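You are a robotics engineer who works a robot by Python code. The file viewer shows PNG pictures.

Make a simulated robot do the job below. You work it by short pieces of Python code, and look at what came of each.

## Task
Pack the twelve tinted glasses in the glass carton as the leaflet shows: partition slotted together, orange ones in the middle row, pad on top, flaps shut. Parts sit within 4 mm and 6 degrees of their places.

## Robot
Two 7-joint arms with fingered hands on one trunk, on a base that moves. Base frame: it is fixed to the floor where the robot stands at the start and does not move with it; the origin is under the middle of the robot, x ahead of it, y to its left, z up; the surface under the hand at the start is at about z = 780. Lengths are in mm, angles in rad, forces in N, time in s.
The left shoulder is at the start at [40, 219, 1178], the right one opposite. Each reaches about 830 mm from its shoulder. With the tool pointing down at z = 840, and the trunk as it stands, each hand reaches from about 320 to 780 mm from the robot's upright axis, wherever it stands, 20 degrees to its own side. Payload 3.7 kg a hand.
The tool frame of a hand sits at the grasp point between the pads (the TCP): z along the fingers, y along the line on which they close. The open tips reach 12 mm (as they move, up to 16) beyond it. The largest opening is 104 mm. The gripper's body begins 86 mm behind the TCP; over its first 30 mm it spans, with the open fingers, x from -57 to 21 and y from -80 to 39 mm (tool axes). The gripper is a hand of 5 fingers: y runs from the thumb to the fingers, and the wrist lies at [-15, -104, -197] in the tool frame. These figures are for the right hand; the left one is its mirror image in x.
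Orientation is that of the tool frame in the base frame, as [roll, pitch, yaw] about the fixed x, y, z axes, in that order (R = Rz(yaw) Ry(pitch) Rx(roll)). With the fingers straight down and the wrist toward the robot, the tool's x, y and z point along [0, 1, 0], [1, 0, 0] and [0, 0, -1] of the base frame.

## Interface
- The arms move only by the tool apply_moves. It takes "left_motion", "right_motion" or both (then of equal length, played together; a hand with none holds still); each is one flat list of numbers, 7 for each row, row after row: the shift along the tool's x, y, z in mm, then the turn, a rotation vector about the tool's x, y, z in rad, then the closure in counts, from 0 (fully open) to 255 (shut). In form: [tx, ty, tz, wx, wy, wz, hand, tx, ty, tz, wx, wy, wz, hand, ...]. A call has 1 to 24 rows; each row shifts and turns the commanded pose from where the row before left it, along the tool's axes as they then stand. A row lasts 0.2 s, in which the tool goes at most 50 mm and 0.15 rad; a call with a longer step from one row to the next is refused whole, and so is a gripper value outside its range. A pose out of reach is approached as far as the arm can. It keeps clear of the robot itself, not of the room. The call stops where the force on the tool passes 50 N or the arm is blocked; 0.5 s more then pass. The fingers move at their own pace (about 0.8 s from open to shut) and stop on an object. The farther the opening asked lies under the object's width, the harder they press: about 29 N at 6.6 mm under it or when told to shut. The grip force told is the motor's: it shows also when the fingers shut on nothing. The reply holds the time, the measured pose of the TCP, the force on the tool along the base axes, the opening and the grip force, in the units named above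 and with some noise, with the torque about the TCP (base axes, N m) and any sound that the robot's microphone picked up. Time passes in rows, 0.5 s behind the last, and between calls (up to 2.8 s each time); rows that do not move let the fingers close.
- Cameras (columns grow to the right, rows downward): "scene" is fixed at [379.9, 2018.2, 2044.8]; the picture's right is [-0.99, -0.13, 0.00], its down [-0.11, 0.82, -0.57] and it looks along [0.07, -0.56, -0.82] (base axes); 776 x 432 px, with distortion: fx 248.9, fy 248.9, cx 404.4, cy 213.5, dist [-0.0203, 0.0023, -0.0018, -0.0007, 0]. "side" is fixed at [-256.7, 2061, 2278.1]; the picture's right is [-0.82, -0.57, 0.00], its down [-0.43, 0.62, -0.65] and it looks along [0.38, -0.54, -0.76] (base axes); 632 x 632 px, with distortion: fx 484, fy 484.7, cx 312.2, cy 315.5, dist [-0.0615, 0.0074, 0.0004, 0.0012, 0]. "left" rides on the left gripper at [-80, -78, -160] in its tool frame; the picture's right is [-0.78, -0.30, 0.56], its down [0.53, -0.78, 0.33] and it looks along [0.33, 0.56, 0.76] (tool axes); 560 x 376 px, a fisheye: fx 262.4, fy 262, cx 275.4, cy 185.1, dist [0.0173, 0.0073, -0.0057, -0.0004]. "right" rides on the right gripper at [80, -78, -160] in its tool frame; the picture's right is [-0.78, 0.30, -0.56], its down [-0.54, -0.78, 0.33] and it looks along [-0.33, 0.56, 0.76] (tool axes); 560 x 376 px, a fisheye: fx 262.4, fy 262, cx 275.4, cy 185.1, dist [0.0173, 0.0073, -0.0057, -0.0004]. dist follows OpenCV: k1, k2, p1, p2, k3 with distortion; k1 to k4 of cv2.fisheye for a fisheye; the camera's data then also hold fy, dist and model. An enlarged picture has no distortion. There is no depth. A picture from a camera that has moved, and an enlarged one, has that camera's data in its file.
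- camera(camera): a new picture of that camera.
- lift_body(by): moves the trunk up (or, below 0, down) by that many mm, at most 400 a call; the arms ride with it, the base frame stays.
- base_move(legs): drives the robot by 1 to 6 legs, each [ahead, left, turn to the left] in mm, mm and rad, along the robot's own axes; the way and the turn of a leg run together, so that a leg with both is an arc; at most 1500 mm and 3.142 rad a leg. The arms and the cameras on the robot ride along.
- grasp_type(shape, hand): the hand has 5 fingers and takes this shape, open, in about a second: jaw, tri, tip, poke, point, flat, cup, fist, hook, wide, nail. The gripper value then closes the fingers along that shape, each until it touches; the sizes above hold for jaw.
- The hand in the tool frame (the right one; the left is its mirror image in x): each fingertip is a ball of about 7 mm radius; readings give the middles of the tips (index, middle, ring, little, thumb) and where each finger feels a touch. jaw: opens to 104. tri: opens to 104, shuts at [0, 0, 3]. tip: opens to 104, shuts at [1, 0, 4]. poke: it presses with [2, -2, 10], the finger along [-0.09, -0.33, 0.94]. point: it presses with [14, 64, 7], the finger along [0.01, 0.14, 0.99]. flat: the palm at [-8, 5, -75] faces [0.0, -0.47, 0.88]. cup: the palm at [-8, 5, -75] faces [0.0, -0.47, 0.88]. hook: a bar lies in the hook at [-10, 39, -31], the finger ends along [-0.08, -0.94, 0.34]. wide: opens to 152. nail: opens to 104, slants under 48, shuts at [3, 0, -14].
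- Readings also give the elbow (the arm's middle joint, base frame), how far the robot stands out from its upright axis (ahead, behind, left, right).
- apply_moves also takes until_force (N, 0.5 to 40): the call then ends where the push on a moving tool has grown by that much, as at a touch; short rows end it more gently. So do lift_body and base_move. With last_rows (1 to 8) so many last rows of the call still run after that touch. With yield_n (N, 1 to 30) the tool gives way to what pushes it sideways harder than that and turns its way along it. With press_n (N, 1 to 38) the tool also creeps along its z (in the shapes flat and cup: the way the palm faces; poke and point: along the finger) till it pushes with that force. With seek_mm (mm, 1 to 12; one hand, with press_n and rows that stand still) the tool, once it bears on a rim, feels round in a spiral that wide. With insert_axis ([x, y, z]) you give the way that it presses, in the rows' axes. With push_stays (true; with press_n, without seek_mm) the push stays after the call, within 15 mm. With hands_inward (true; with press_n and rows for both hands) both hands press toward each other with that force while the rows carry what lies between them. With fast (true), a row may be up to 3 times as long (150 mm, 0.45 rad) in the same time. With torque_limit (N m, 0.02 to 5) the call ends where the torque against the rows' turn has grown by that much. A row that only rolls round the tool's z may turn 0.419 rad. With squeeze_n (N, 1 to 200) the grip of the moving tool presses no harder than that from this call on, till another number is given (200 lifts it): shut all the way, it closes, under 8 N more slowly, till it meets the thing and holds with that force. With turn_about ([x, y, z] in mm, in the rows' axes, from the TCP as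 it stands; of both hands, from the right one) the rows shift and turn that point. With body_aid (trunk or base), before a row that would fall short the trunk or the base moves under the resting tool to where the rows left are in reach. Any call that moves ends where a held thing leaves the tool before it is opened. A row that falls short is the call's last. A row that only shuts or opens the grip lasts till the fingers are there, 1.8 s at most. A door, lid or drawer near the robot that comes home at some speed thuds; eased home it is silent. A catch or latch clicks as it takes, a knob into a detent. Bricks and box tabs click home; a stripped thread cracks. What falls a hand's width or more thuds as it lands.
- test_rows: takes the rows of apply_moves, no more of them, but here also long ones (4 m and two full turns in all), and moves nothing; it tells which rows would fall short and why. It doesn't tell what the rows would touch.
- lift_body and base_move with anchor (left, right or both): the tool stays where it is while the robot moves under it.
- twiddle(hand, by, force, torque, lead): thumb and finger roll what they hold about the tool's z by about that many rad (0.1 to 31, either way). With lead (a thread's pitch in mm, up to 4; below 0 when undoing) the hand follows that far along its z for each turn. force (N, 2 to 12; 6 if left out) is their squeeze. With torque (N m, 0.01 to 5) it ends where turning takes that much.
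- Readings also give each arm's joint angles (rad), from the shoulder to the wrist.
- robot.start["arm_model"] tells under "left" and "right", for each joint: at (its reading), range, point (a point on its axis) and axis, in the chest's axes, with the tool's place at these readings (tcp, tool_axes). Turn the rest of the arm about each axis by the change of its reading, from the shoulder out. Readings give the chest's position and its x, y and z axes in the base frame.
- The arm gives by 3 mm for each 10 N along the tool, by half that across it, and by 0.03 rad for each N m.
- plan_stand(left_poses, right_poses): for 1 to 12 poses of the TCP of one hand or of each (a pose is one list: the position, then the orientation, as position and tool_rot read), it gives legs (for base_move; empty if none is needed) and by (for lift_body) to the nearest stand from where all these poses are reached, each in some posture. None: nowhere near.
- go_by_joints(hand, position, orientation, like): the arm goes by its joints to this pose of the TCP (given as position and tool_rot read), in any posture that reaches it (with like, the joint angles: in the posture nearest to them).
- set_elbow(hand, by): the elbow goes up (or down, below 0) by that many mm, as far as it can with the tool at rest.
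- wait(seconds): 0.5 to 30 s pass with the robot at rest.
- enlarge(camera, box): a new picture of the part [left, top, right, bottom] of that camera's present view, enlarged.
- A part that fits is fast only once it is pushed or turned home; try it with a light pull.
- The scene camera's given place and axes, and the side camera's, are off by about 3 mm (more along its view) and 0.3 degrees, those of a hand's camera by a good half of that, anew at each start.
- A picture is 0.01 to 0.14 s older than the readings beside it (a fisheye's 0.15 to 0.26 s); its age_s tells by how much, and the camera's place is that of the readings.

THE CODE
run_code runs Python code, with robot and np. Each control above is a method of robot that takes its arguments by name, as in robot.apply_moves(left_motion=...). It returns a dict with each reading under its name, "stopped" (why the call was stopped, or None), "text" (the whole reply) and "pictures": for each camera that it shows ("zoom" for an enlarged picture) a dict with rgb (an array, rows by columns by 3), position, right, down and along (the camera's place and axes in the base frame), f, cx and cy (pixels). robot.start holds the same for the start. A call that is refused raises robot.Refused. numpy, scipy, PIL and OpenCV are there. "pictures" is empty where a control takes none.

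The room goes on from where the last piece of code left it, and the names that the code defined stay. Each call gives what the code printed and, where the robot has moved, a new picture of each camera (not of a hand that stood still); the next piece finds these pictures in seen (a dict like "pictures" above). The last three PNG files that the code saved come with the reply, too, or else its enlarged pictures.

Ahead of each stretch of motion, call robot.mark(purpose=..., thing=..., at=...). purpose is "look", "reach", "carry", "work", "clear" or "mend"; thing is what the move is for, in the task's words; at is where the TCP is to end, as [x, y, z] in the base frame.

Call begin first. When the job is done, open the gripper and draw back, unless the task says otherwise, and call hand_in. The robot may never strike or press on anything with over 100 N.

Request:
begin()

```text
The code runs in /workdir/runs/start0.
clock: 0.0
left_position: [589.6, 11.6, 1051.5]
left_tool_rot: [-3.14, -0.002, 1.573]
left_ft_force: [-1.0, 0.3, -0.6]
left_torque: [-0.01, -0.02, 0.01]
left_finger_gap: 103.5
left_finger_force: 0.1
left_shape: jaw
left_fingertips: [[-6.0, 57.5, 2.6], [11.7, 59.9, 4.6], [28.6, 60.3, 0.3], [43.5, 57.3, -19.0], [-0.3, -59.0, 3.0]]
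left_joint angles: [1.463, 0.225, -1.169, 1.426, 0.82, -1.616, 1.028]
left_elbow: [351.3, 270.6, 1149.0]
right_position: [369.1, -378.3, 1096.3]
right_tool_rot: [-3.138, -0.002, 1.571]
right_ft_force: [0.5, 0.5, 0.0]
right_torque: [-0.01, 0.02, 0.01]
right_finger_gap: 103.6
right_finger_force: 0.1
right_shape: jaw
right_fingertips: [[6.2, 57.5, 2.8], [-11.7, 58.8, 3.0], [-28.1, 59.0, 0.2], [-42.7, 56.2, -19.1], [0.0, -60.1, 2.3]]
right_joint angles: [0.368, 1.244, 0.323, 2.229, 1.335, -1.784, 0.534]
right_elbow: [91.8, -523.1, 1097.2]
trunk travel left (down, up): [-415.0, 56.0]
robot x, y, heading: [-2.5, 0.3, -0.001]
stands out: [666.0, 333.0, 343.0, 599.0]
chest position: [2.2, -2.3, 1177.5]
chest axes: [[1.0, 0.0, -0.002], [0.0, 1.0, 0.0018], [0.002, -0.0018, 1.0]]
at 0 s; pictures: scene, right, left, side
```

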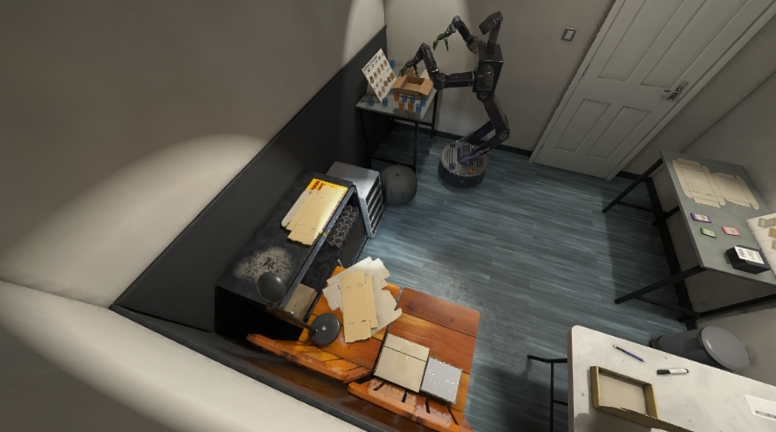

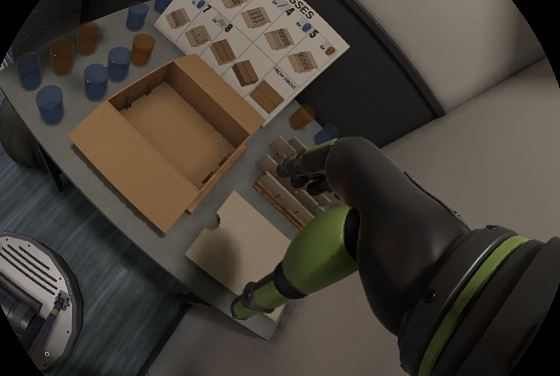

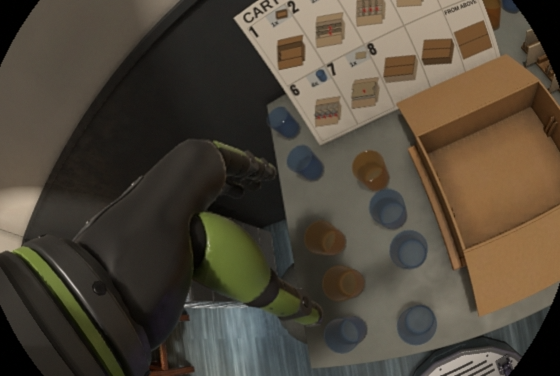

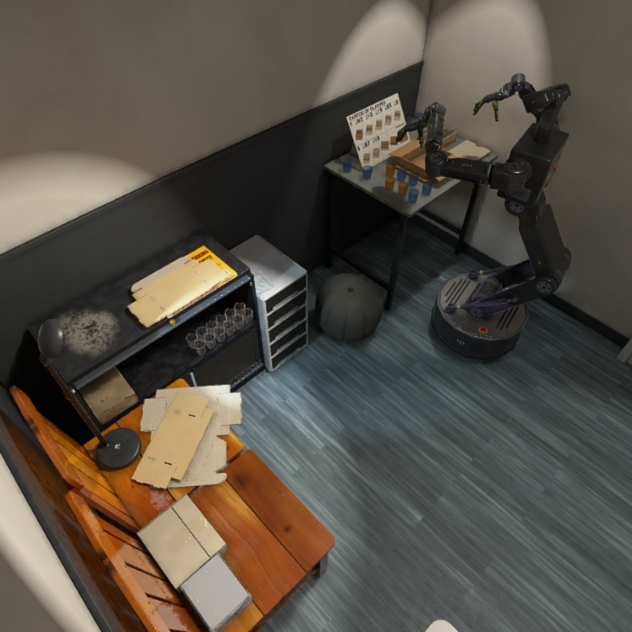

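```python
import pickle, os
from PIL import Image
print(robot.start.keys())
for k,v in robot.start['pictures'].items():
    print(k, {a:b for a,b in v.items() if a!='rgb'})
print(robot.start['arm_model'])
def save(r,name,key='zoom'):
    p=r['pictures'][key]
    Image.fromarray(p['rgb']).save(name)
    print(name,{a:b for a,b in p.items() if a!='rgb'}, p['rgb'].shape)
    return p
z1=save(robot.enlarge(camera='side',box=[335,85,415,175]),'a.png')
z2=save(robot.enlarge(camera='left',box=[230,0,510,150]),'b.png')
z3=save(robot.enlarge(camera='right',box=[150,0,360,135]),'c.png')
```

```text
dict_keys(['stopped', 'text', 'clock', 'left_position', 'left_tool_rot', 'left_ft_force', 'left_torque', 'left_finger_gap', 'left_finger_force', 'left_shape', 'left_fingertips', 'left_joint angles', 'left_elbow', 'right_position', 'right_tool_rot', 'right_ft_force', 'right_torque', 'right_finger_gap', 'right_finger_force', 'right_shape', 'right_fingertips', 'right_joint angles', 'right_elbow', 'trunk travel left (down, up)', 'robot x, y, heading', 'stands out', 'chest position', 'chest axes', 'pictures', 'arm_model'])
scene {'position': array([ 379.9, 2018.2, 2044.8]), 'right': array([-0.9912, -0.1323,  0.    ]), 'down': array([-0.109 ,  0.8169, -0.5664]), 'along': array([ 0.0749, -0.5614, -0.8241]), 'f': 248.9, 'cx': 404.4, 'cy': 213.5, 'fy': 248.9, 'dist': array([-0.0203,  0.0023, -0.0018, -0.0007,  0.    ]), 'model': 'radial', 'age_s': 0.026}
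right {'position': array([ 291.2, -299. , 1255.8]), 'right': array([ 0.2954, -0.778 ,  0.5545]), 'down': array([-0.7775, -0.533 , -0.3337]), 'along': array([ 0.5552, -0.3325, -0.7624]), 'f': 262.4, 'cx': 275.4, 'cy': 185.1, 'fy': 262.0, 'dist': array([ 0.0173,  0.0073, -0.0057, -0.0004]), 'model': 'fisheye', 'age_s': 0.228}
left {'position': array([ 512.3,  -67.2, 1210.8]), 'right': array([-0.297 , -0.7757, -0.5568]), 'down': array([-0.7772,  0.5352, -0.331 ]), 'along': array([ 0.5548,  0.3344, -0.7618]), 'f': 262.4, 'cx': 275.4, 'cy': 185.1, 'fy': 262.0, 'dist': array([ 0.0173,  0.0073, -0.0057, -0.0004]), 'model': 'fisheye', 'age_s': 0.221}
side {'position': array([-256.7, 2061. , 2278.1]), 'right': array([-0.8193, -0.5734,  0.    ]), 'down': array([-0.4334,  0.6193, -0.6548]), 'along': array([ 0.3754, -0.5364, -0.7558]), 'f': 484.0, 'cx': 312.2, 'cy': 315.5, 'fy': 484.7, 'dist': array([-0.0615,  0.0074,  0.0004,  0.0012,  0.    ]), 'model': 'radial', 'age_s': 0.038}
{'left': {'at': [1.46241, 0.22497, -1.16867, 1.42541, 0.81961, -1.61635, 1.02835], 'range': [[-1.15192, 2.96706], [-0.40143, 2.56563], [-2.56563, 2.56563], [0.03491, 2.51327], [-2.86234, 2.86234], [-2.00713, 2.00713], [-3.00197, 3.00197]], 'point': [[37.6, 152.7, 0.4], [37.6, 221.2, 0.3], [129.9, 242.4, -9.6], [350.0, 274.0, -25.3], [404.4, 200.9, 4.4], [480.8, 30.8, 74.1], [514.0, 30.7, 30.3]], 'axis': [[0.0, -1.0, 0.0018], [0.1061, 0.0018, 0.9944], [-0.9693, -0.2228, 0.1038], [-0.0108, -0.3832, -0.9236], [-0.3835, 0.8546, -0.3501], [-0.6824, -0.5176, -0.5162], [-0.6042, 0.002, 0.7968]], 'slides': [False, False, False, False, False, False, False], 'tcp': [585.8, 15.3, -122.8], 'tool_axes': [[-0.0002, 1.0, -0.0026], [1.0, 0.0002, 0.003], [0.003, -0.0026, -1.0]]}, 'right': {'at': [0.36792, 1.24425, 0.32289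, 2.22844, 1.33605, -1.7832, 0.53425], 'range': [[-1.15192, 2.96706], [-0.40143, 2.56563], [-2.56563, 2.56563], [0.03491, 2.51327], [-2.86234, 2.86234], [-2.00713, 2.00713], [-3.00197, 3.00197]], 'point': [[37.6, -148.5, 0.9], [37.6, -217.0, 1.1], [48.7, -307.2, -27.2], [89.9, -519.7, -80.8], [152.1, -489.1, -14.7], [260.2, -389.6, 119.7], [293.4, -389.7, 75.9]], 'axis': [[0.0, -1.0, 0.0018], [-0.9324, -0.0006, -0.3615], [0.116, -0.9477, -0.2974], [-0.6205, -0.3029, 0.7233], [0.5429, 0.4996, 0.675], [0.406, -0.8598, 0.3098], [0.6042, -0.0019, -0.7969]], 'slides': [False, False, False, False, False, False, False], 'tcp': [365.2, -375.1, -77.2], 'tool_axes': [[-0.0002, 1.0, -0.0025], [1.0, 0.0002, 0.0029], [0.0029, -0.0025, -1.0]]}}
a.png {'position': array([-256.7, 2061. , 2278.1]), 'right': array([-0.8193, -0.5734,  0.    ]), 'down': array([-0.4334,  0.6193, -0.6548]), 'along': array([ 0.3754, -0.5364, -0.7558]), 'f': 3290.5, 'cx': -116.6, 'cy': 1591.2, 'age_s': 0.038} (632, 632, 3)
b.png {'position': array([ 512.3,  -67.2, 1210.8]), 'right': array([-0.297 , -0.7757, -0.5568]), 'down': array([-0.7772,  0.5352, -0.331 ]), 'along': array([ 0.5548,  0.3344, -0.7618]), 'f': 308.7, 'cx': 64.2, 'cy': 496.6, 'age_s': 0.221} (560, 560, 3)
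c.png {'position': array([ 291.2, -299. , 1255.8]), 'right': array([ 0.2954, -0.778 ,  0.5545]), 'down': array([-0.7775, -0.533 , -0.3337]), 'along': array([ 0.5552, -0.3325, -0.7624]), 'f': 545.0, 'cx': 341.5, 'cy': 585.2, 'age_s': 0.228} (560, 560, 3)
at 0 s; pictures: a.png, b.png, c.png
```

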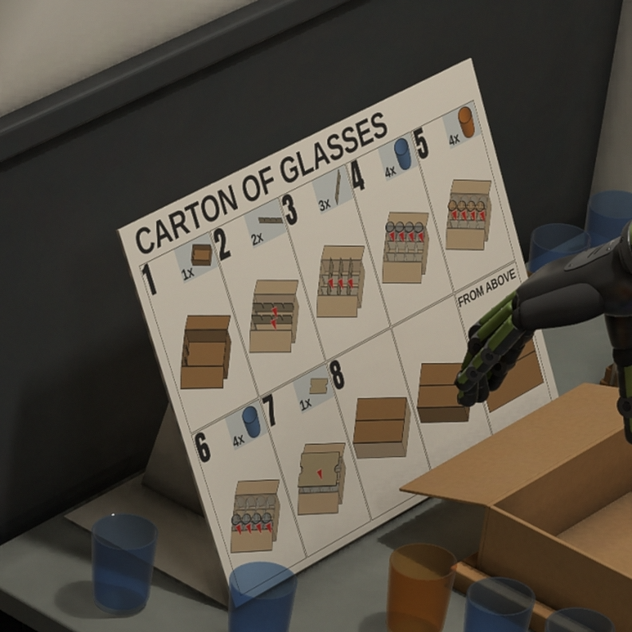

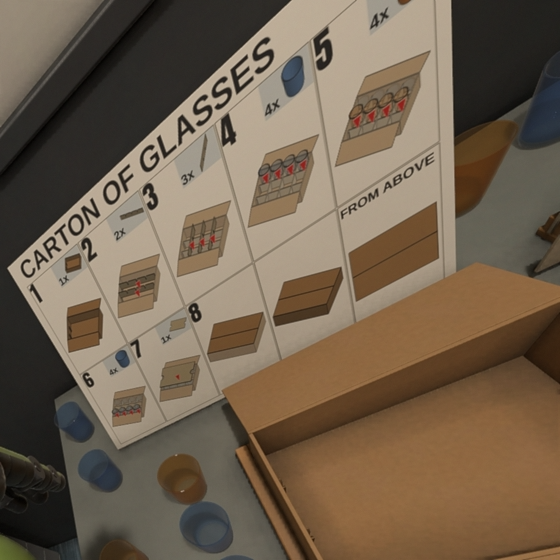

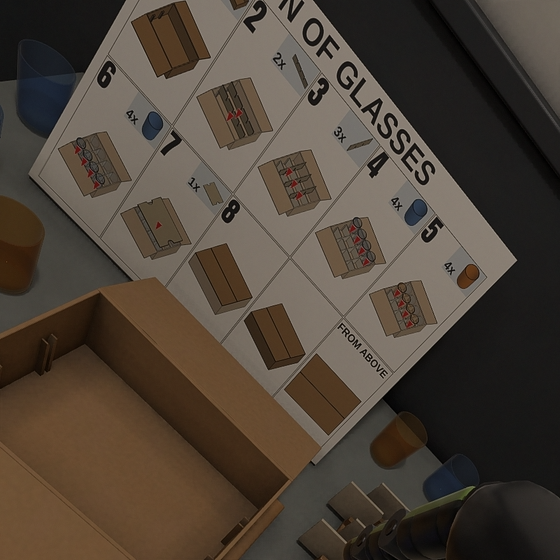

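```python
z=save(robot.enlarge(camera='left',box=[262,0,352,70]),'a.png')
z=save(robot.enlarge(camera='left',box=[330,0,430,55]),'b.png')
z=save(robot.enlarge(camera='left',box=[300,45,420,135]),'c.png')
```

```text
a.png {'position': array([ 512.3,  -67.2, 1210.8]), 'right': array([-0.297 , -0.7757, -0.5568]), 'down': array([-0.7772,  0.5352, -0.331 ]), 'along': array([ 0.5548,  0.3344, -0.7618]), 'f': 1329.8, 'cx': 80.8, 'cy': 1170.7, 'age_s': 0.221} (560, 560, 3)
b.png {'position': array([ 512.3,  -67.2, 1210.8]), 'right': array([-0.297 , -0.7757, -0.5568]), 'down': array([-0.7772,  0.5352, -0.331 ]), 'along': array([ 0.5548,  0.3344, -0.7618]), 'f': 954.3, 'cx': -219.3, 'cy': 1008.2, 'age_s': 0.221} (560, 560, 3)
c.png {'position': array([ 512.3,  -67.2, 1210.8]), 'right': array([-0.297 , -0.7757, -0.5568]), 'down': array([-0.7772,  0.5352, -0.331 ]), 'along': array([ 0.5548,  0.3344, -0.7618]), 'f': 955.1, 'cx': -90.9, 'cy': 688.0, 'age_s': 0.221} (560, 560, 3)
at 0 s; pictures: a.png, b.png, c.png
```

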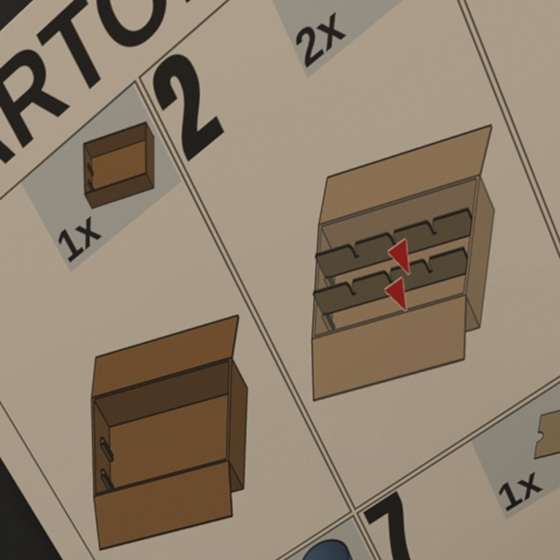

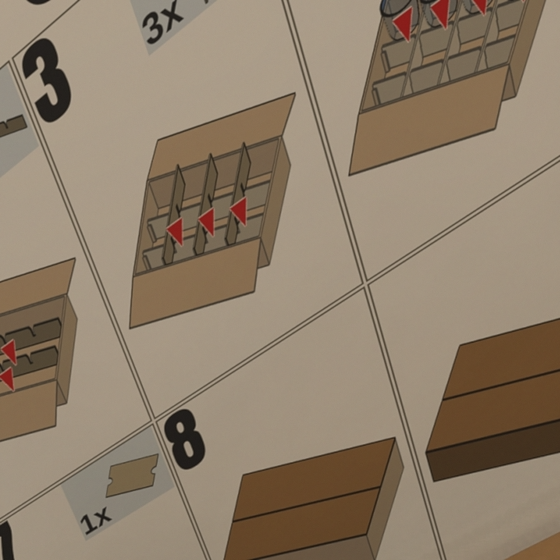

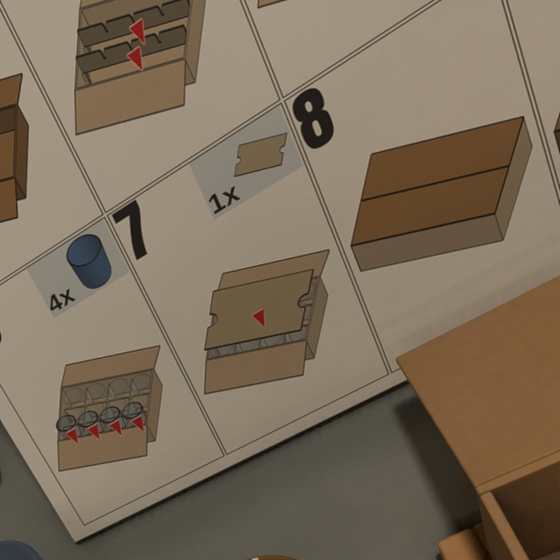

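```python
zr1=save(robot.enlarge(camera='right',box=[240,120,350,240]),'a.png')
zr2=save(robot.enlarge(camera='right',box=[60,45,270,240]),'b.png')
zr3=save(robot.enlarge(camera='right',box=[170,170,340,345]),'c.png')
```

```text
a.png {'position': array([ 291.2, -299. , 1255.8]), 'right': array([ 0.2954, -0.778 ,  0.5545]), 'down': array([-0.7775, -0.533 , -0.3337]), 'along': array([ 0.5552, -0.3325, -0.7624]), 'f': 1170.0, 'cx': 186.6, 'cy': 304.3, 'age_s': 0.228} (560, 560, 3)
b.png {'position': array([ 291.2, -299. , 1255.8]), 'right': array([ 0.2954, -0.778 ,  0.5545]), 'down': array([-0.7775, -0.533 , -0.3337]), 'along': array([ 0.5552, -0.3325, -0.7624]), 'f': 473.2, 'cx': 569.7, 'cy': 400.8, 'age_s': 0.228} (560, 560, 3)
c.png {'position': array([ 291.2, -299. , 1255.8]), 'right': array([ 0.2954, -0.778 ,  0.5545]), 'down': array([-0.7775, -0.533 , -0.3337]), 'along': array([ 0.5552, -0.3325, -0.7624]), 'f': 701.5, 'cx': 349.8, 'cy': 42.6, 'age_s': 0.228} (560, 560, 3)
at 0 s; pictures: a.png, b.png, c.png
```

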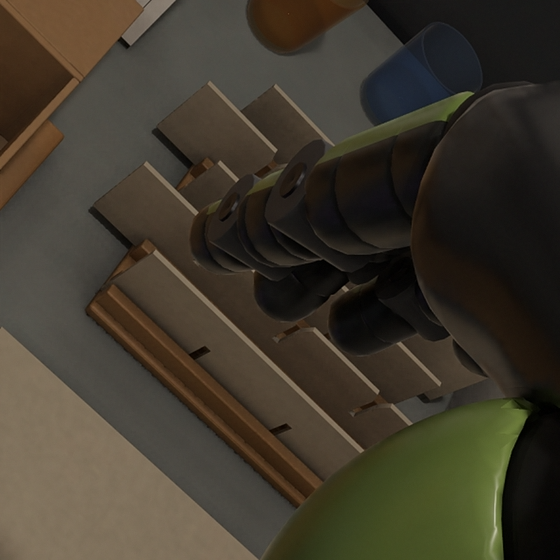

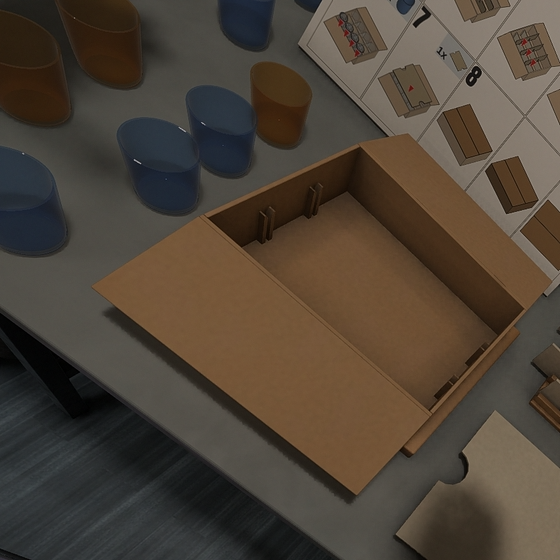

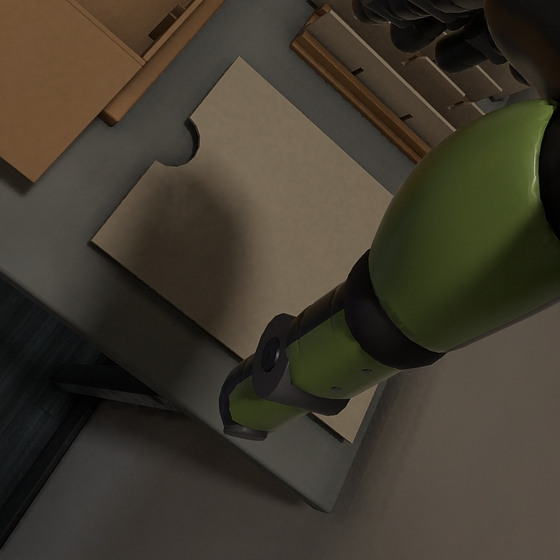

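```python
zs1=save(robot.enlarge(camera='side',box=[320,110,510,230]),'a.png')
zs2=save(robot.enlarge(camera='scene',box=[350,45,445,125]),'b.png')
zs3=save(robot.enlarge(camera='side',box=[410,100,510,190]),'c.png')
```

```text
a.png {'position': array([-256.7, 2061. , 2278.1]), 'right': array([-0.8193, -0.5734,  0.    ]), 'down': array([-0.4334,  0.6193, -0.6548]), 'along': array([ 0.3754, -0.5364, -0.7558]), 'f': 1577.0, 'cx': -25.5, 'cy': 796.8, 'age_s': 0.038} (632, 632, 3)
b.png {'position': array([ 379.9, 2018.2, 2044.8]), 'right': array([-0.9912, -0.1323,  0.    ]), 'down': array([-0.109 ,  0.8169, -0.5664]), 'along': array([ 0.0749, -0.5614, -0.8241]), 'f': 1341.0, 'cx': 424.8, 'cy': 913.2, 'age_s': 0.026} (436, 776, 3)
c.png {'position': array([-256.7, 2061. , 2278.1]), 'right': array([-0.8193, -0.5734,  0.    ]), 'down': array([-0.4334,  0.6193, -0.6548]), 'along': array([ 0.3754, -0.5364, -0.7558]), 'f': 2953.0, 'cx': -600.2, 'cy': 1371.9, 'age_s': 0.038} (632, 632, 3)
at 0 s; pictures: a.png, b.png, c.png
```

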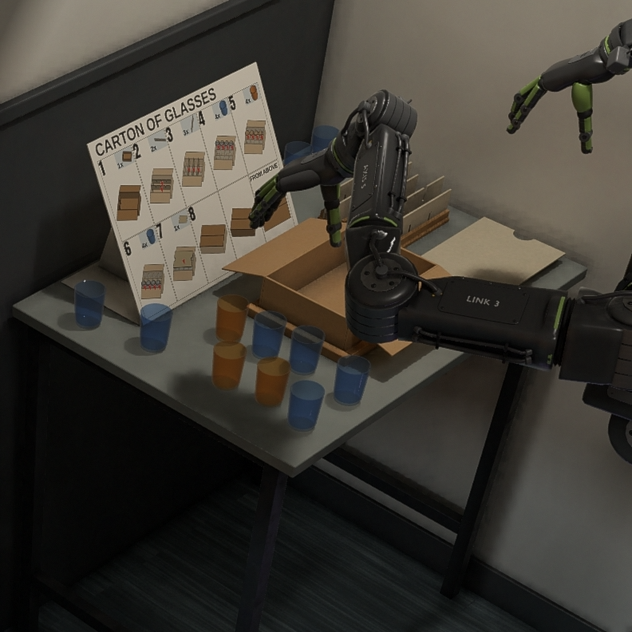

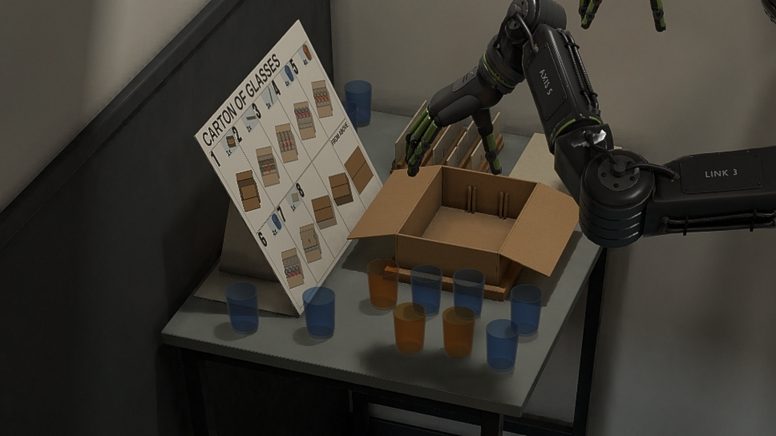

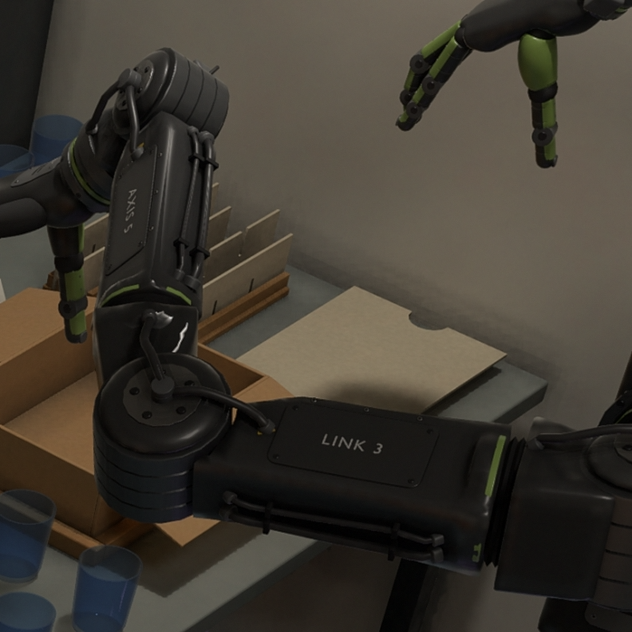

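```python
lib = r'''
import numpy as np, cv2
from PIL import Image, ImageDraw
from scipy.spatial.transform import Rotation as Rot
def camR(p):
    R=np.array([p['right'],p['down'],p['along']],float)
    U,S,Vt=np.linalg.svd(R); return U@Vt
def proj(p,P):
    P=np.atleast_2d(np.asarray(P,float))
    c=(P-np.asarray(p['position']))@camR(p).T
    f=p['f']; fy=p.get('fy',f); m=p.get('model')
    if m=='fisheye':
        r=np.hypot(c[:,0],c[:,1]); th=np.arctan2(r,c[:,2]); k=p['dist']
        td=th*(1+k[0]*th**2+k[1]*th**4+k[2]*th**6+k[3]*th**8)
        s=td/np.maximum(r,1e-9); x=c[:,0]*s; y=c[:,1]*s
    else:
        x=c[:,0]/c[:,2]; y=c[:,1]/c[:,2]
        if m=='radial':
            k1,k2,p1,p2,k3=p['dist']; r2=x*x+y*y; d=1+k1*r2+k2*r2**2+k3*r2**3
            x,y=x*d+2*p1*x*y+p2*(r2+2*x*x), y*d+p1*(r2+2*y*y)+2*p2*x*y
    return np.stack([p['cx']+f*x,p['cy']+fy*y],1)
def ray(p,u,v):
    f=p['f']; fy=p.get('fy',f); m=p.get('model')
    x=(u-p['cx'])/f; y=(v-p['cy'])/fy
    if m=='fisheye':
        td=np.hypot(x,y); k=p['dist']; th=td
        for i in range(20): th=td/(1+k[0]*th**2+k[1]*th**4+k[2]*th**6+k[3]*th**8)
        s=np.sin(th)/max(td,1e-9); c=np.array([x*s,y*s,np.cos(th)])
    else:
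        if m=='radial':
            K=np.array([[f,0,p['cx']],[0,fy,p['cy']],[0,0,1.]])
            x,y=cv2.undistortPoints(np.array([[[u,v]]],float),K,np.array(p['dist'],float))[0,0]
        c=np.array([x,y,1.]); c/=np.linalg.norm(c)
    return np.asarray(p['position'],float), camR(p).T@c
def onz(p,u,v,z):
    o,d=ray(p,u,v); return o+d*(z-o[2])/d[2]
def onplane(p,u,v,P0,n):
    o,d=ray(p,u,v); n=np.asarray(n,float); return o+d*((np.asarray(P0)-o)@n)/(d@n)
def tri(*obs):
    A=np.zeros((3,3)); b=np.zeros(3); rs=[ray(*o) for o in obs]
    for o,d in rs:
        M=np.eye(3)-np.outer(d,d); A+=M; b+=M@o
    X=np.linalg.solve(A,b)
    return X.round(1), [round(float(np.linalg.norm(np.cross(X-o,d))),1) for o,d in rs]
def ortho(p,z,xr,yr,s=1.0,grid=50,gain=1.0):
    # top view: picture up = +x, left = +y
    xs=np.arange(xr[1],xr[0],-1/s); ys=np.arange(yr[1],yr[0],-1/s)
    X,Y=np.meshgrid(xs,ys,indexing='ij')
    uv=proj(p,np.stack([X.ravel(),Y.ravel(),np.full(X.size,z)],1)).astype(np.float32)
    im=cv2.remap(p['rgb'],uv[:,0].reshape(X.shape),uv[:,1].reshape(X.shape),cv2.INTER_CUBIC)
    im=np.clip(im.astype(float)*gain,0,255).astype(np.uint8)
    I=Image.fromarray(im); D=ImageDraw.Draw(I,'RGBA')
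    if grid:
        for x in np.arange(np.ceil(xr[0]/grid)*grid,xr[1],grid):
            r=(xr[1]-x)*s; D.line([0,r,I.width,r],fill=(255,255,0,70)); D.text((2,r-11),str(int(x)),fill=(255,255,0,255))
        for y in np.arange(np.ceil(yr[0]/grid)*grid,yr[1],grid):
            c=(yr[1]-y)*s; D.line([c,0,c,I.height],fill=(255,255,0,70)); D.text((c+2,2),str(int(y)),fill=(255,255,0,255))
    return I
def show(p,name,scale=1.0,gain=1.0,gamma=1.0,pts=None,lines=None,crop=None,ticks=True):
    im=p['rgb'].astype(float)/255
    im=np.clip((im*gain)**gamma,0,1); im=(im*255).astype(np.uint8)
    x0,y0=0,0
    if crop: x0,y0,x1,y1=crop; im=im[y0:y1,x0:x1]
    h,w=im.shape[:2]
    I=Image.fromarray(im).resize((int(w*scale),int(h*scale)),Image.BICUBIC); D=ImageDraw.Draw(I,'RGBA')
    T=lambda uv:[((u-x0+.5)*scale-.5,(v-y0+.5)*scale-.5) for u,v in uv]
    if pts is not None:
        for u,v in T(proj(p,pts)): D.ellipse([u-2,v-2,u+2,v+2],outline=(255,0,0,255))
    if lines is not None:
        for L in lines:
            L=np.asarray(L,float); Q=np.concatenate([np.linspace(L[i],L[i+1],8) for i in range(len(L)-1)])
            D.line(T(proj(p,Q)),fill=(0,255,255,170))
    if ticks:
        st=50 if scale<2.5 else (20 if scale<5 else 10)
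        for u in range((x0//st+1)*st,x0+w,st):
            c=(u-x0+.5)*scale-.5; D.line([c,0,c,8],fill=(255,255,0,255)); D.text((c+2,6),str(u),fill=(255,255,0,255))
        for v in range((y0//st+1)*st,y0+h,st):
            c=(v-y0+.5)*scale-.5; D.line([0,c,8,c],fill=(255,255,0,255)); D.text((10,c-5),str(v),fill=(255,255,0,255))
    if name: I.save(name)
    return I
def zoom(cam,box):
    return robot.enlarge(camera=cam,box=[int(round(b)) for b in box])['pictures']['zoom']
'''
open('lib.py','w').write(lib); exec(lib)
S0=robot.start['pictures']
ortho(S0['right'],780,(250,950),(-700,250),1.1,gain=1.5).save('a.png')
ortho(S0['left'],780,(250,950),(-500,300),1.1,gain=1.3).save('b.png')
ortho(zs1,780,(250,950),(-700,300),1.1,gain=1.3).save('c.png')
```

```text
at 0 s; pictures: a.png, b.png, c.png
```

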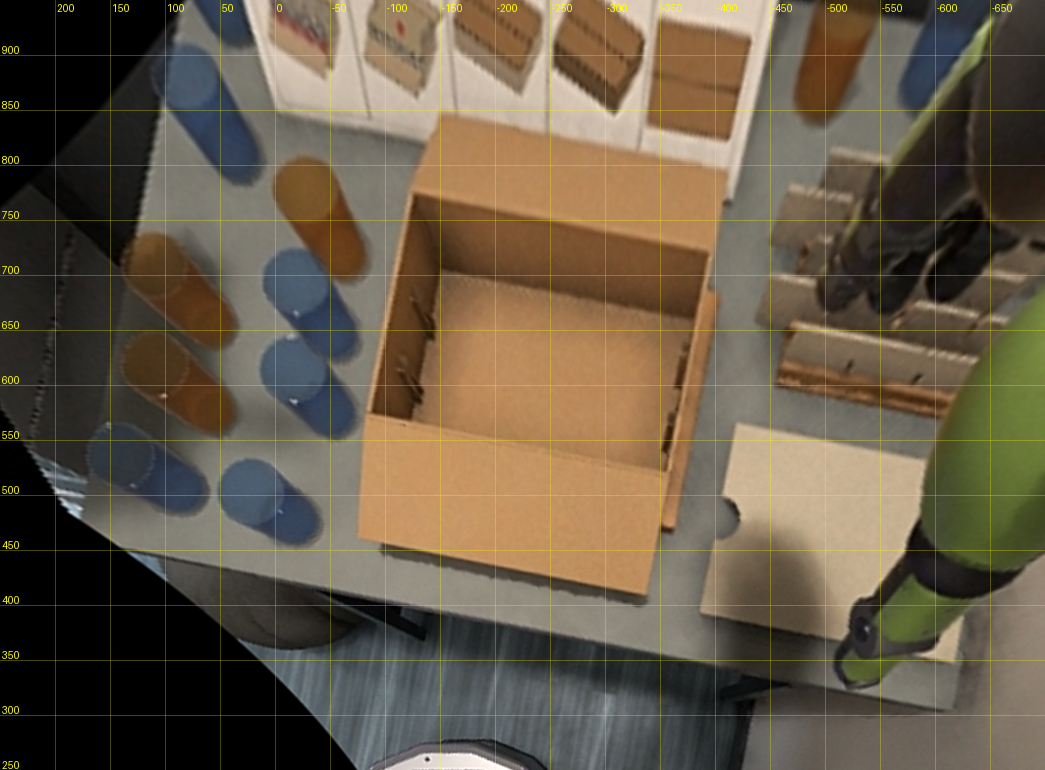

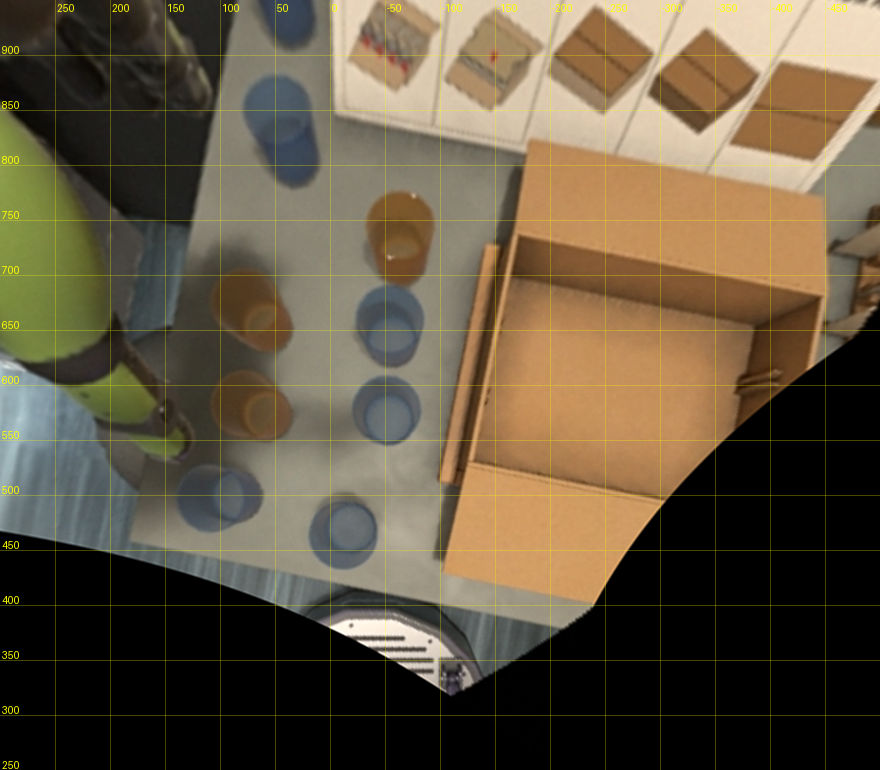

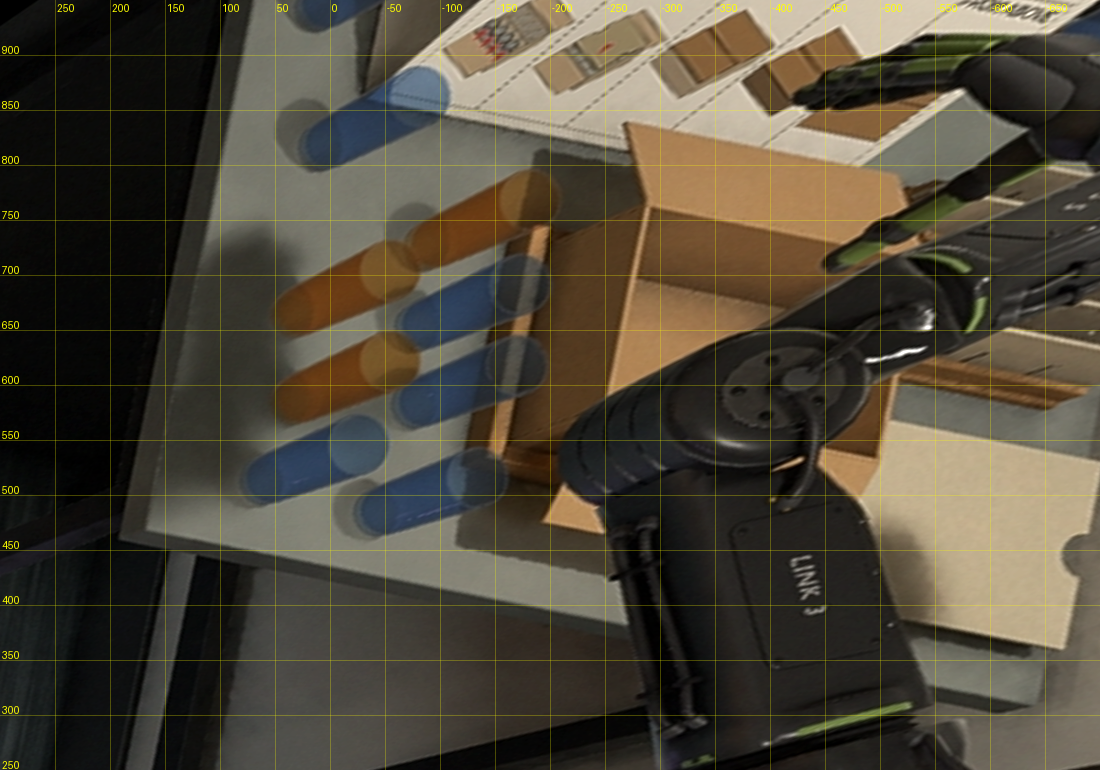

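```python
def zoomat(cam,P,half,ref):
    u,v=proj(ref,P)[0]; h,w=ref['rgb'].shape[:2]
    return zoom(cam,[max(0,u-half),max(0,v-half),min(w,u+half),min(h,v+half)])
A={}
A['r_box']=zoom('right',[95,45,260,220])
A['l_box']=zoom('left',[390,45,560,320])
A['sc_box']=zoom('scene',[388,65,444,102])
show(A['r_box'],'a.png',1.8,gain=1.6)
show(A['l_box'],'b.png',1.8,gain=1.3)
show(A['sc_box'],'c.png',1.5,gain=1.3)
```

```text
at 0 s; pictures: a.png, b.png, c.png
```

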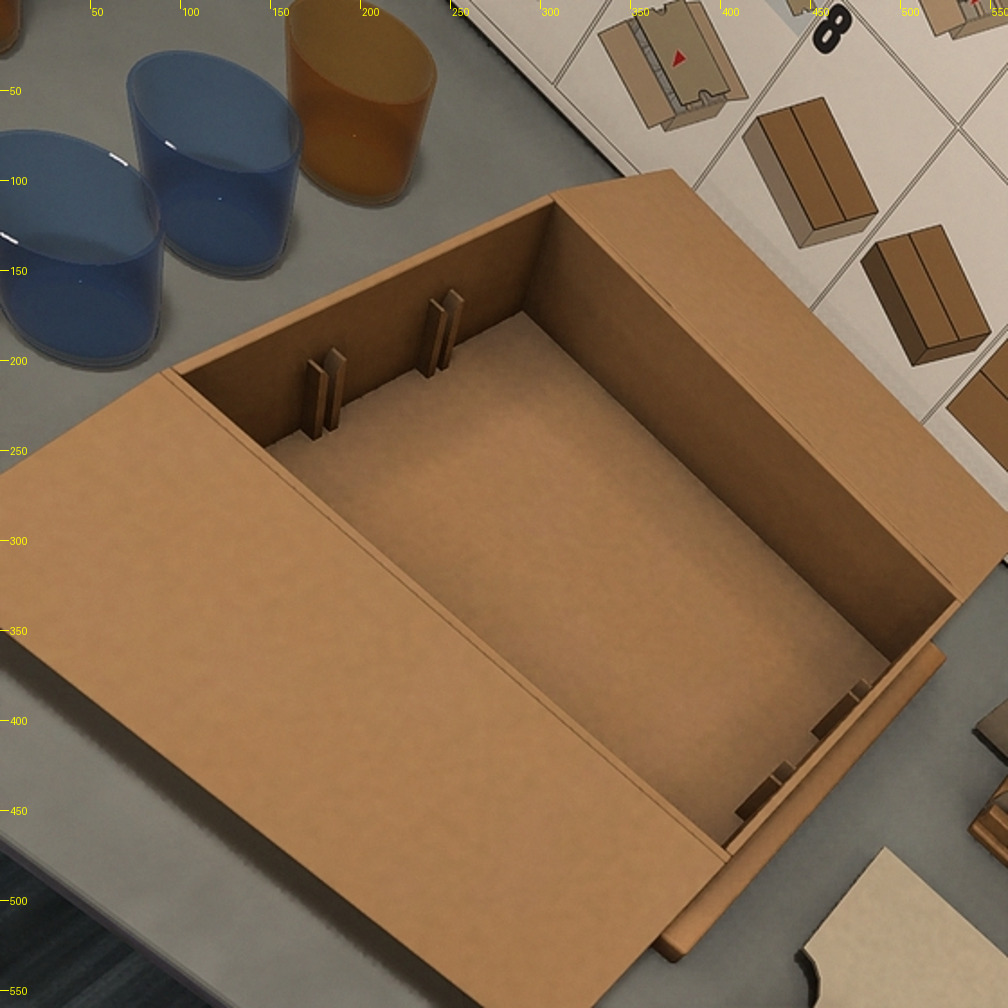

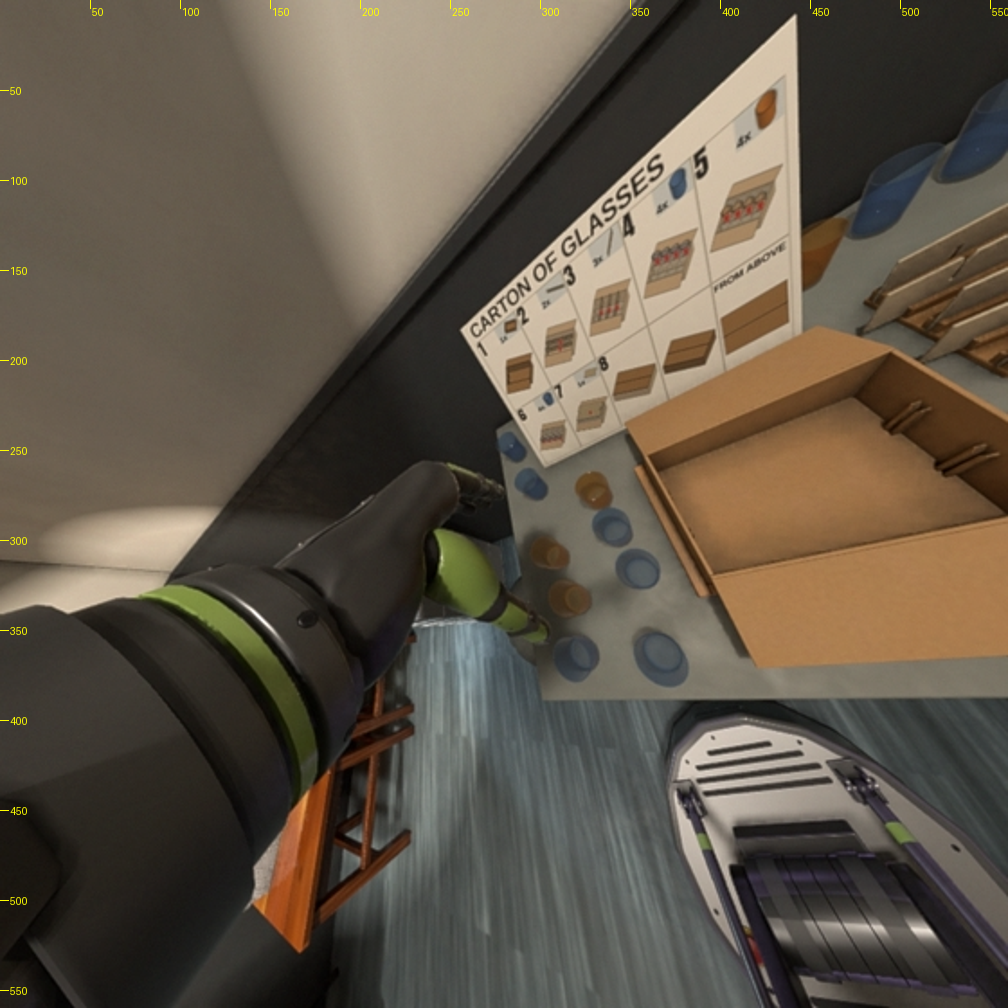

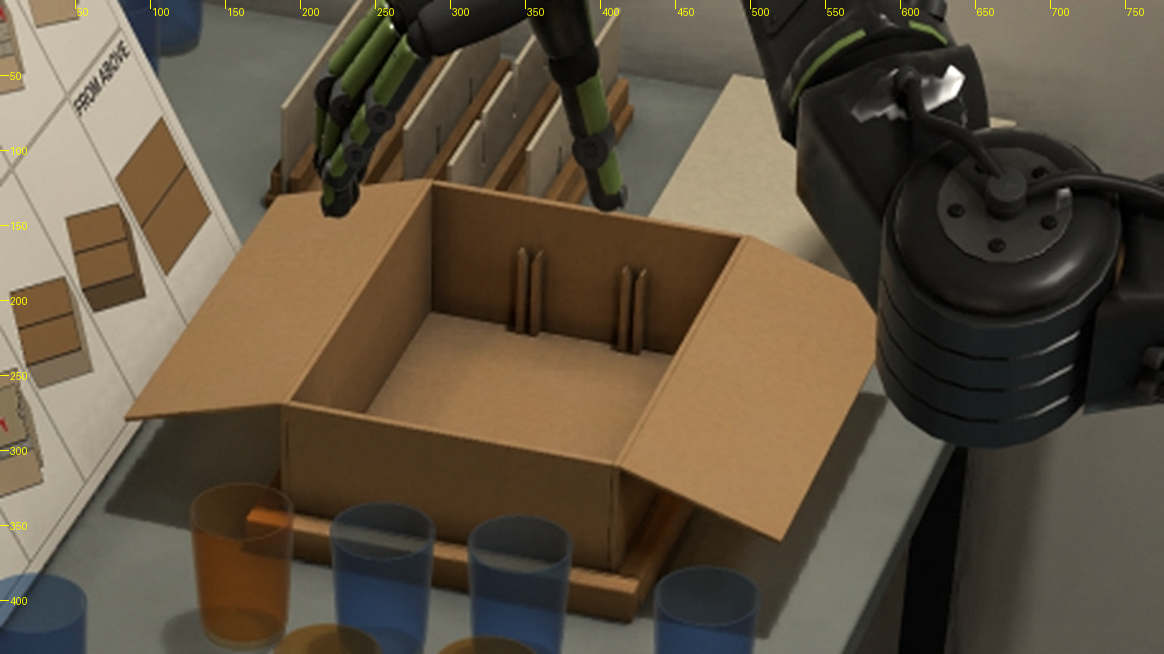

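```python
A['l_rack']=zoom('left',[500,15,560,110])
A['l_box2']=zoom('left',[400,70,520,260])
A['l_box3']=zoom('left',[500,70,560,180])
show(A['l_rack'],'a.png',1.8,gain=1.6)
show(A['l_box2'],'b.png',1.8,gain=1.3)
show(A['l_box3'],'c.png',1.8,gain=1.3)
```

```text
at 0 s; pictures: a.png, b.png, c.png
```

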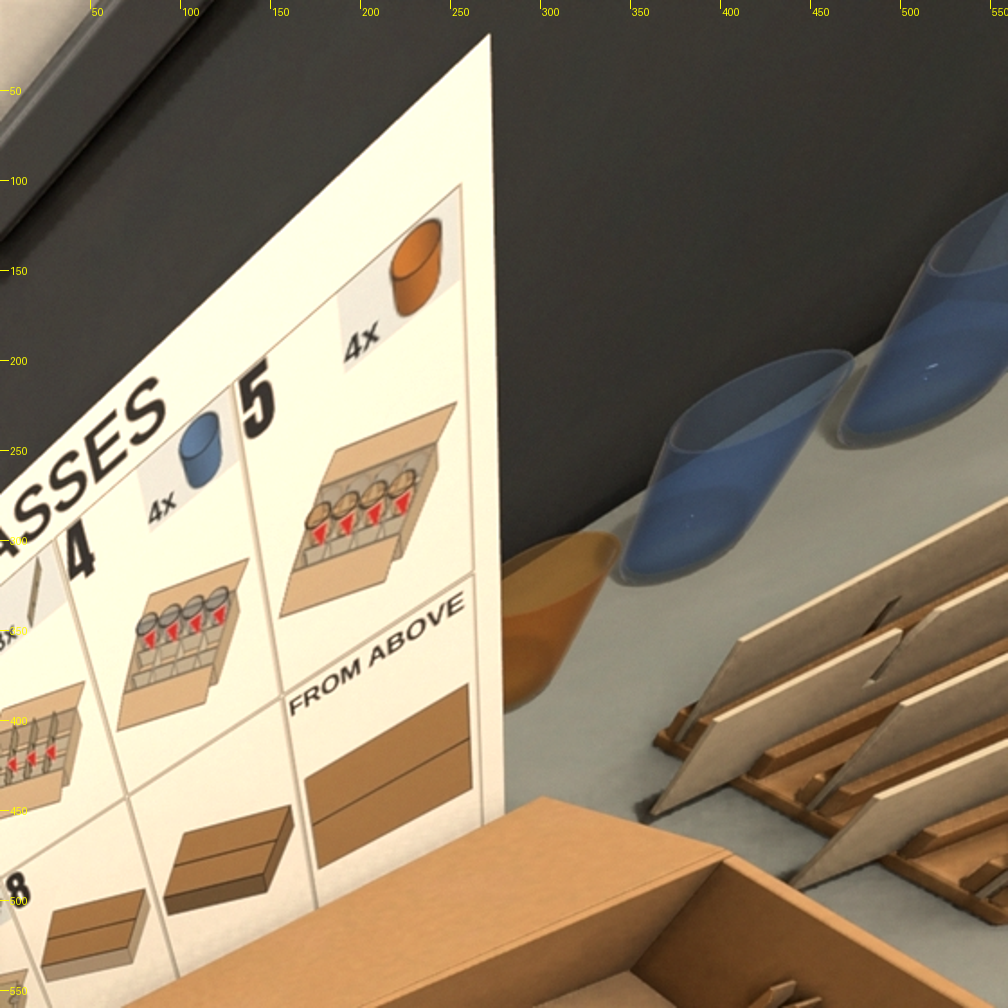

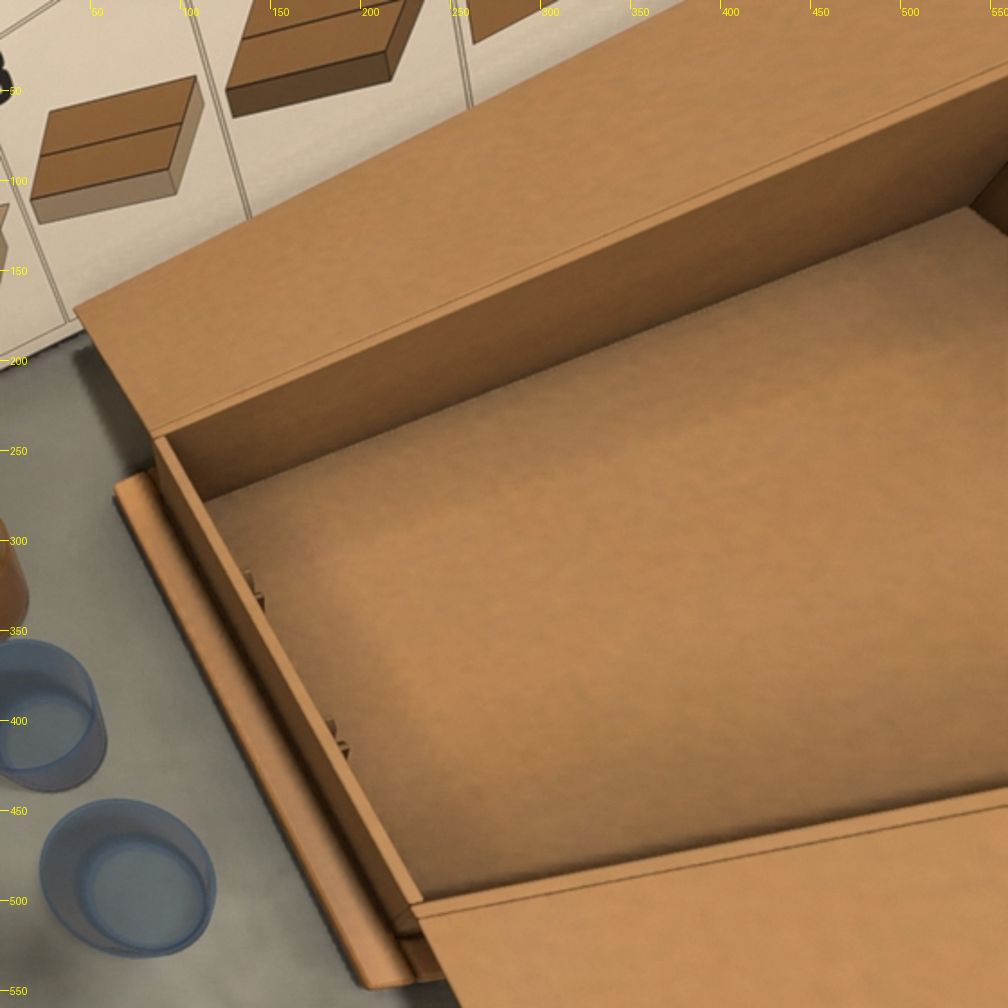

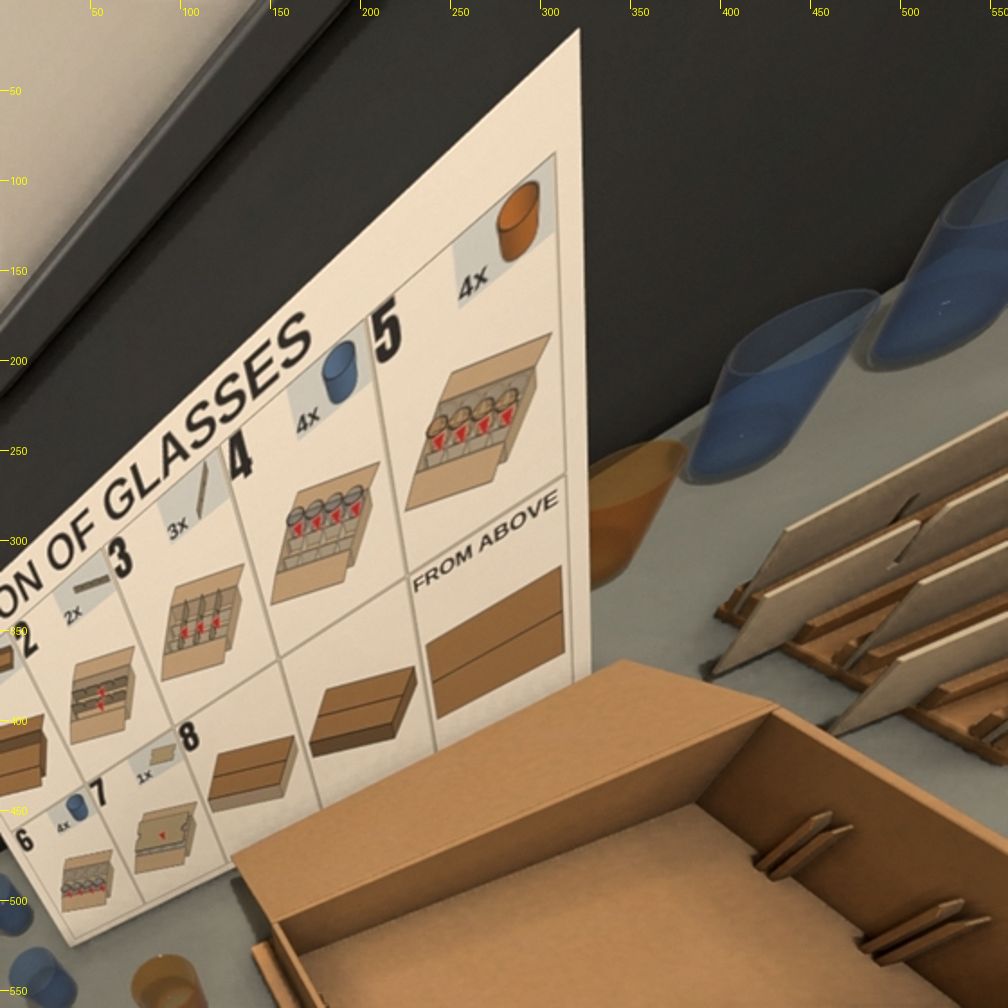

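```python
def O(p,U,V,s=1.8,crop=(0,0)): return (p,(U+.5)/s-.5+crop[0],(V+.5)/s-.5+crop[1])
FL=tri(O(A['r_box'],555,202),O(A['l_box2'],165,437)); print('FL',FL, tri(O(A['r_box'],555,202),O(A['l_box2'],165,437),O(A['sc_box'],291,402,1.5)))
NL=tri(O(A['r_box'],176,373),O(A['l_box2'],423,902)); print('NL',NL, tri(O(A['r_box'],176,373),O(A['l_box2'],423,902),O(A['sc_box'],614,462,1.5)))
FR=tri(O(A['r_box'],957,601),O(A['l_box3'],773,710)); print('FR',FR, tri(O(A['r_box'],957,601),O(A['l_box3'],773,710),O(A['sc_box'],432,183,1.5)))
print('NR',tri(O(A['r_box'],724,851),O(A['sc_box'],742,238,1.5)))
print('floorFR',tri(O(A['l_box3'],695,803),O(A['sc_box'],432,311,1.5)))
print('flapFL',tri(O(A['r_box'],672,169),O(A['l_box2'],75,310),O(A['sc_box'],126,418,1.5)))
print('floorFL', [onz(*O(A['r_box'],523,311),z).round(1) for z in (780,783,786)])
for z in (850,855,860):
    print(z,[onz(*O(A['r_box'],*uv),z).round(1) for uv in [(555,202),(176,373),(957,601),(724,851)]])
A['r_rack']=zoom('right',[245,130,315,200])
A['r_rack2']=zoom('right',[265,165,335,235])
A['s_rack']=zoom('side',[418,122,462,166])
show(A['r_rack'],'a.png',1.8,gain=1.8)
show(A['r_rack2'],'b.png',1.8,gain=1.8)
show(A['s_rack'],'c.png',1.5,gain=1.5)
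```

```text
FL (array([ 697.8, -153.9,  853.9]), [1.5, 1.5]) (array([ 708.7, -153.5,  844. ]), [2.5, 6.8, 6.1])
NL (array([ 528. , -119.2,  856. ]), [1.5, 1.5]) (array([ 535.3, -117.5,  847. ]), [1.5, 8.3, 8.8])
FR (array([ 651.1, -381.4,  855.8]), [0.4, 0.4]) (array([ 663.2, -387.4,  843.5]), [3.2, 8.8, 7.8])
NR (array([ 495.1, -350.4,  841.6]), [4.3, 4.3])
floorFR (array([ 665.2, -399.6,  764.4]), [7.2, 7.2])
flapFL (array([ 799.3, -168.2,  820.8]), [2.9, 6.3, 5.1])
floorFL [array([ 704.7, -152.6,  780. ]), array([ 702. , -153.5,  783. ]), array([ 699.4, -154.4,  786. ])]
850 [array([ 703.5, -153.1,  850. ]), array([ 532.8, -117.5,  850. ]), array([ 656.7, -382.8,  850. ]), array([ 486.4, -348.4,  850. ])]
855 [array([ 698.4, -154.9,  855. ]), array([ 529.8, -119.7,  855. ]), array([ 652.2, -381.8,  855. ]), array([ 484. , -347.8,  855. ])]
860 [array([ 693.3, -156.7,  860. ]), array([ 526.9, -122. ,  860. ]), array([ 647.7, -380.8,  860. ]), array([ 481.6, -347.2,  860. ])]
at 0 s; pictures: a.png, b.png, c.png
```

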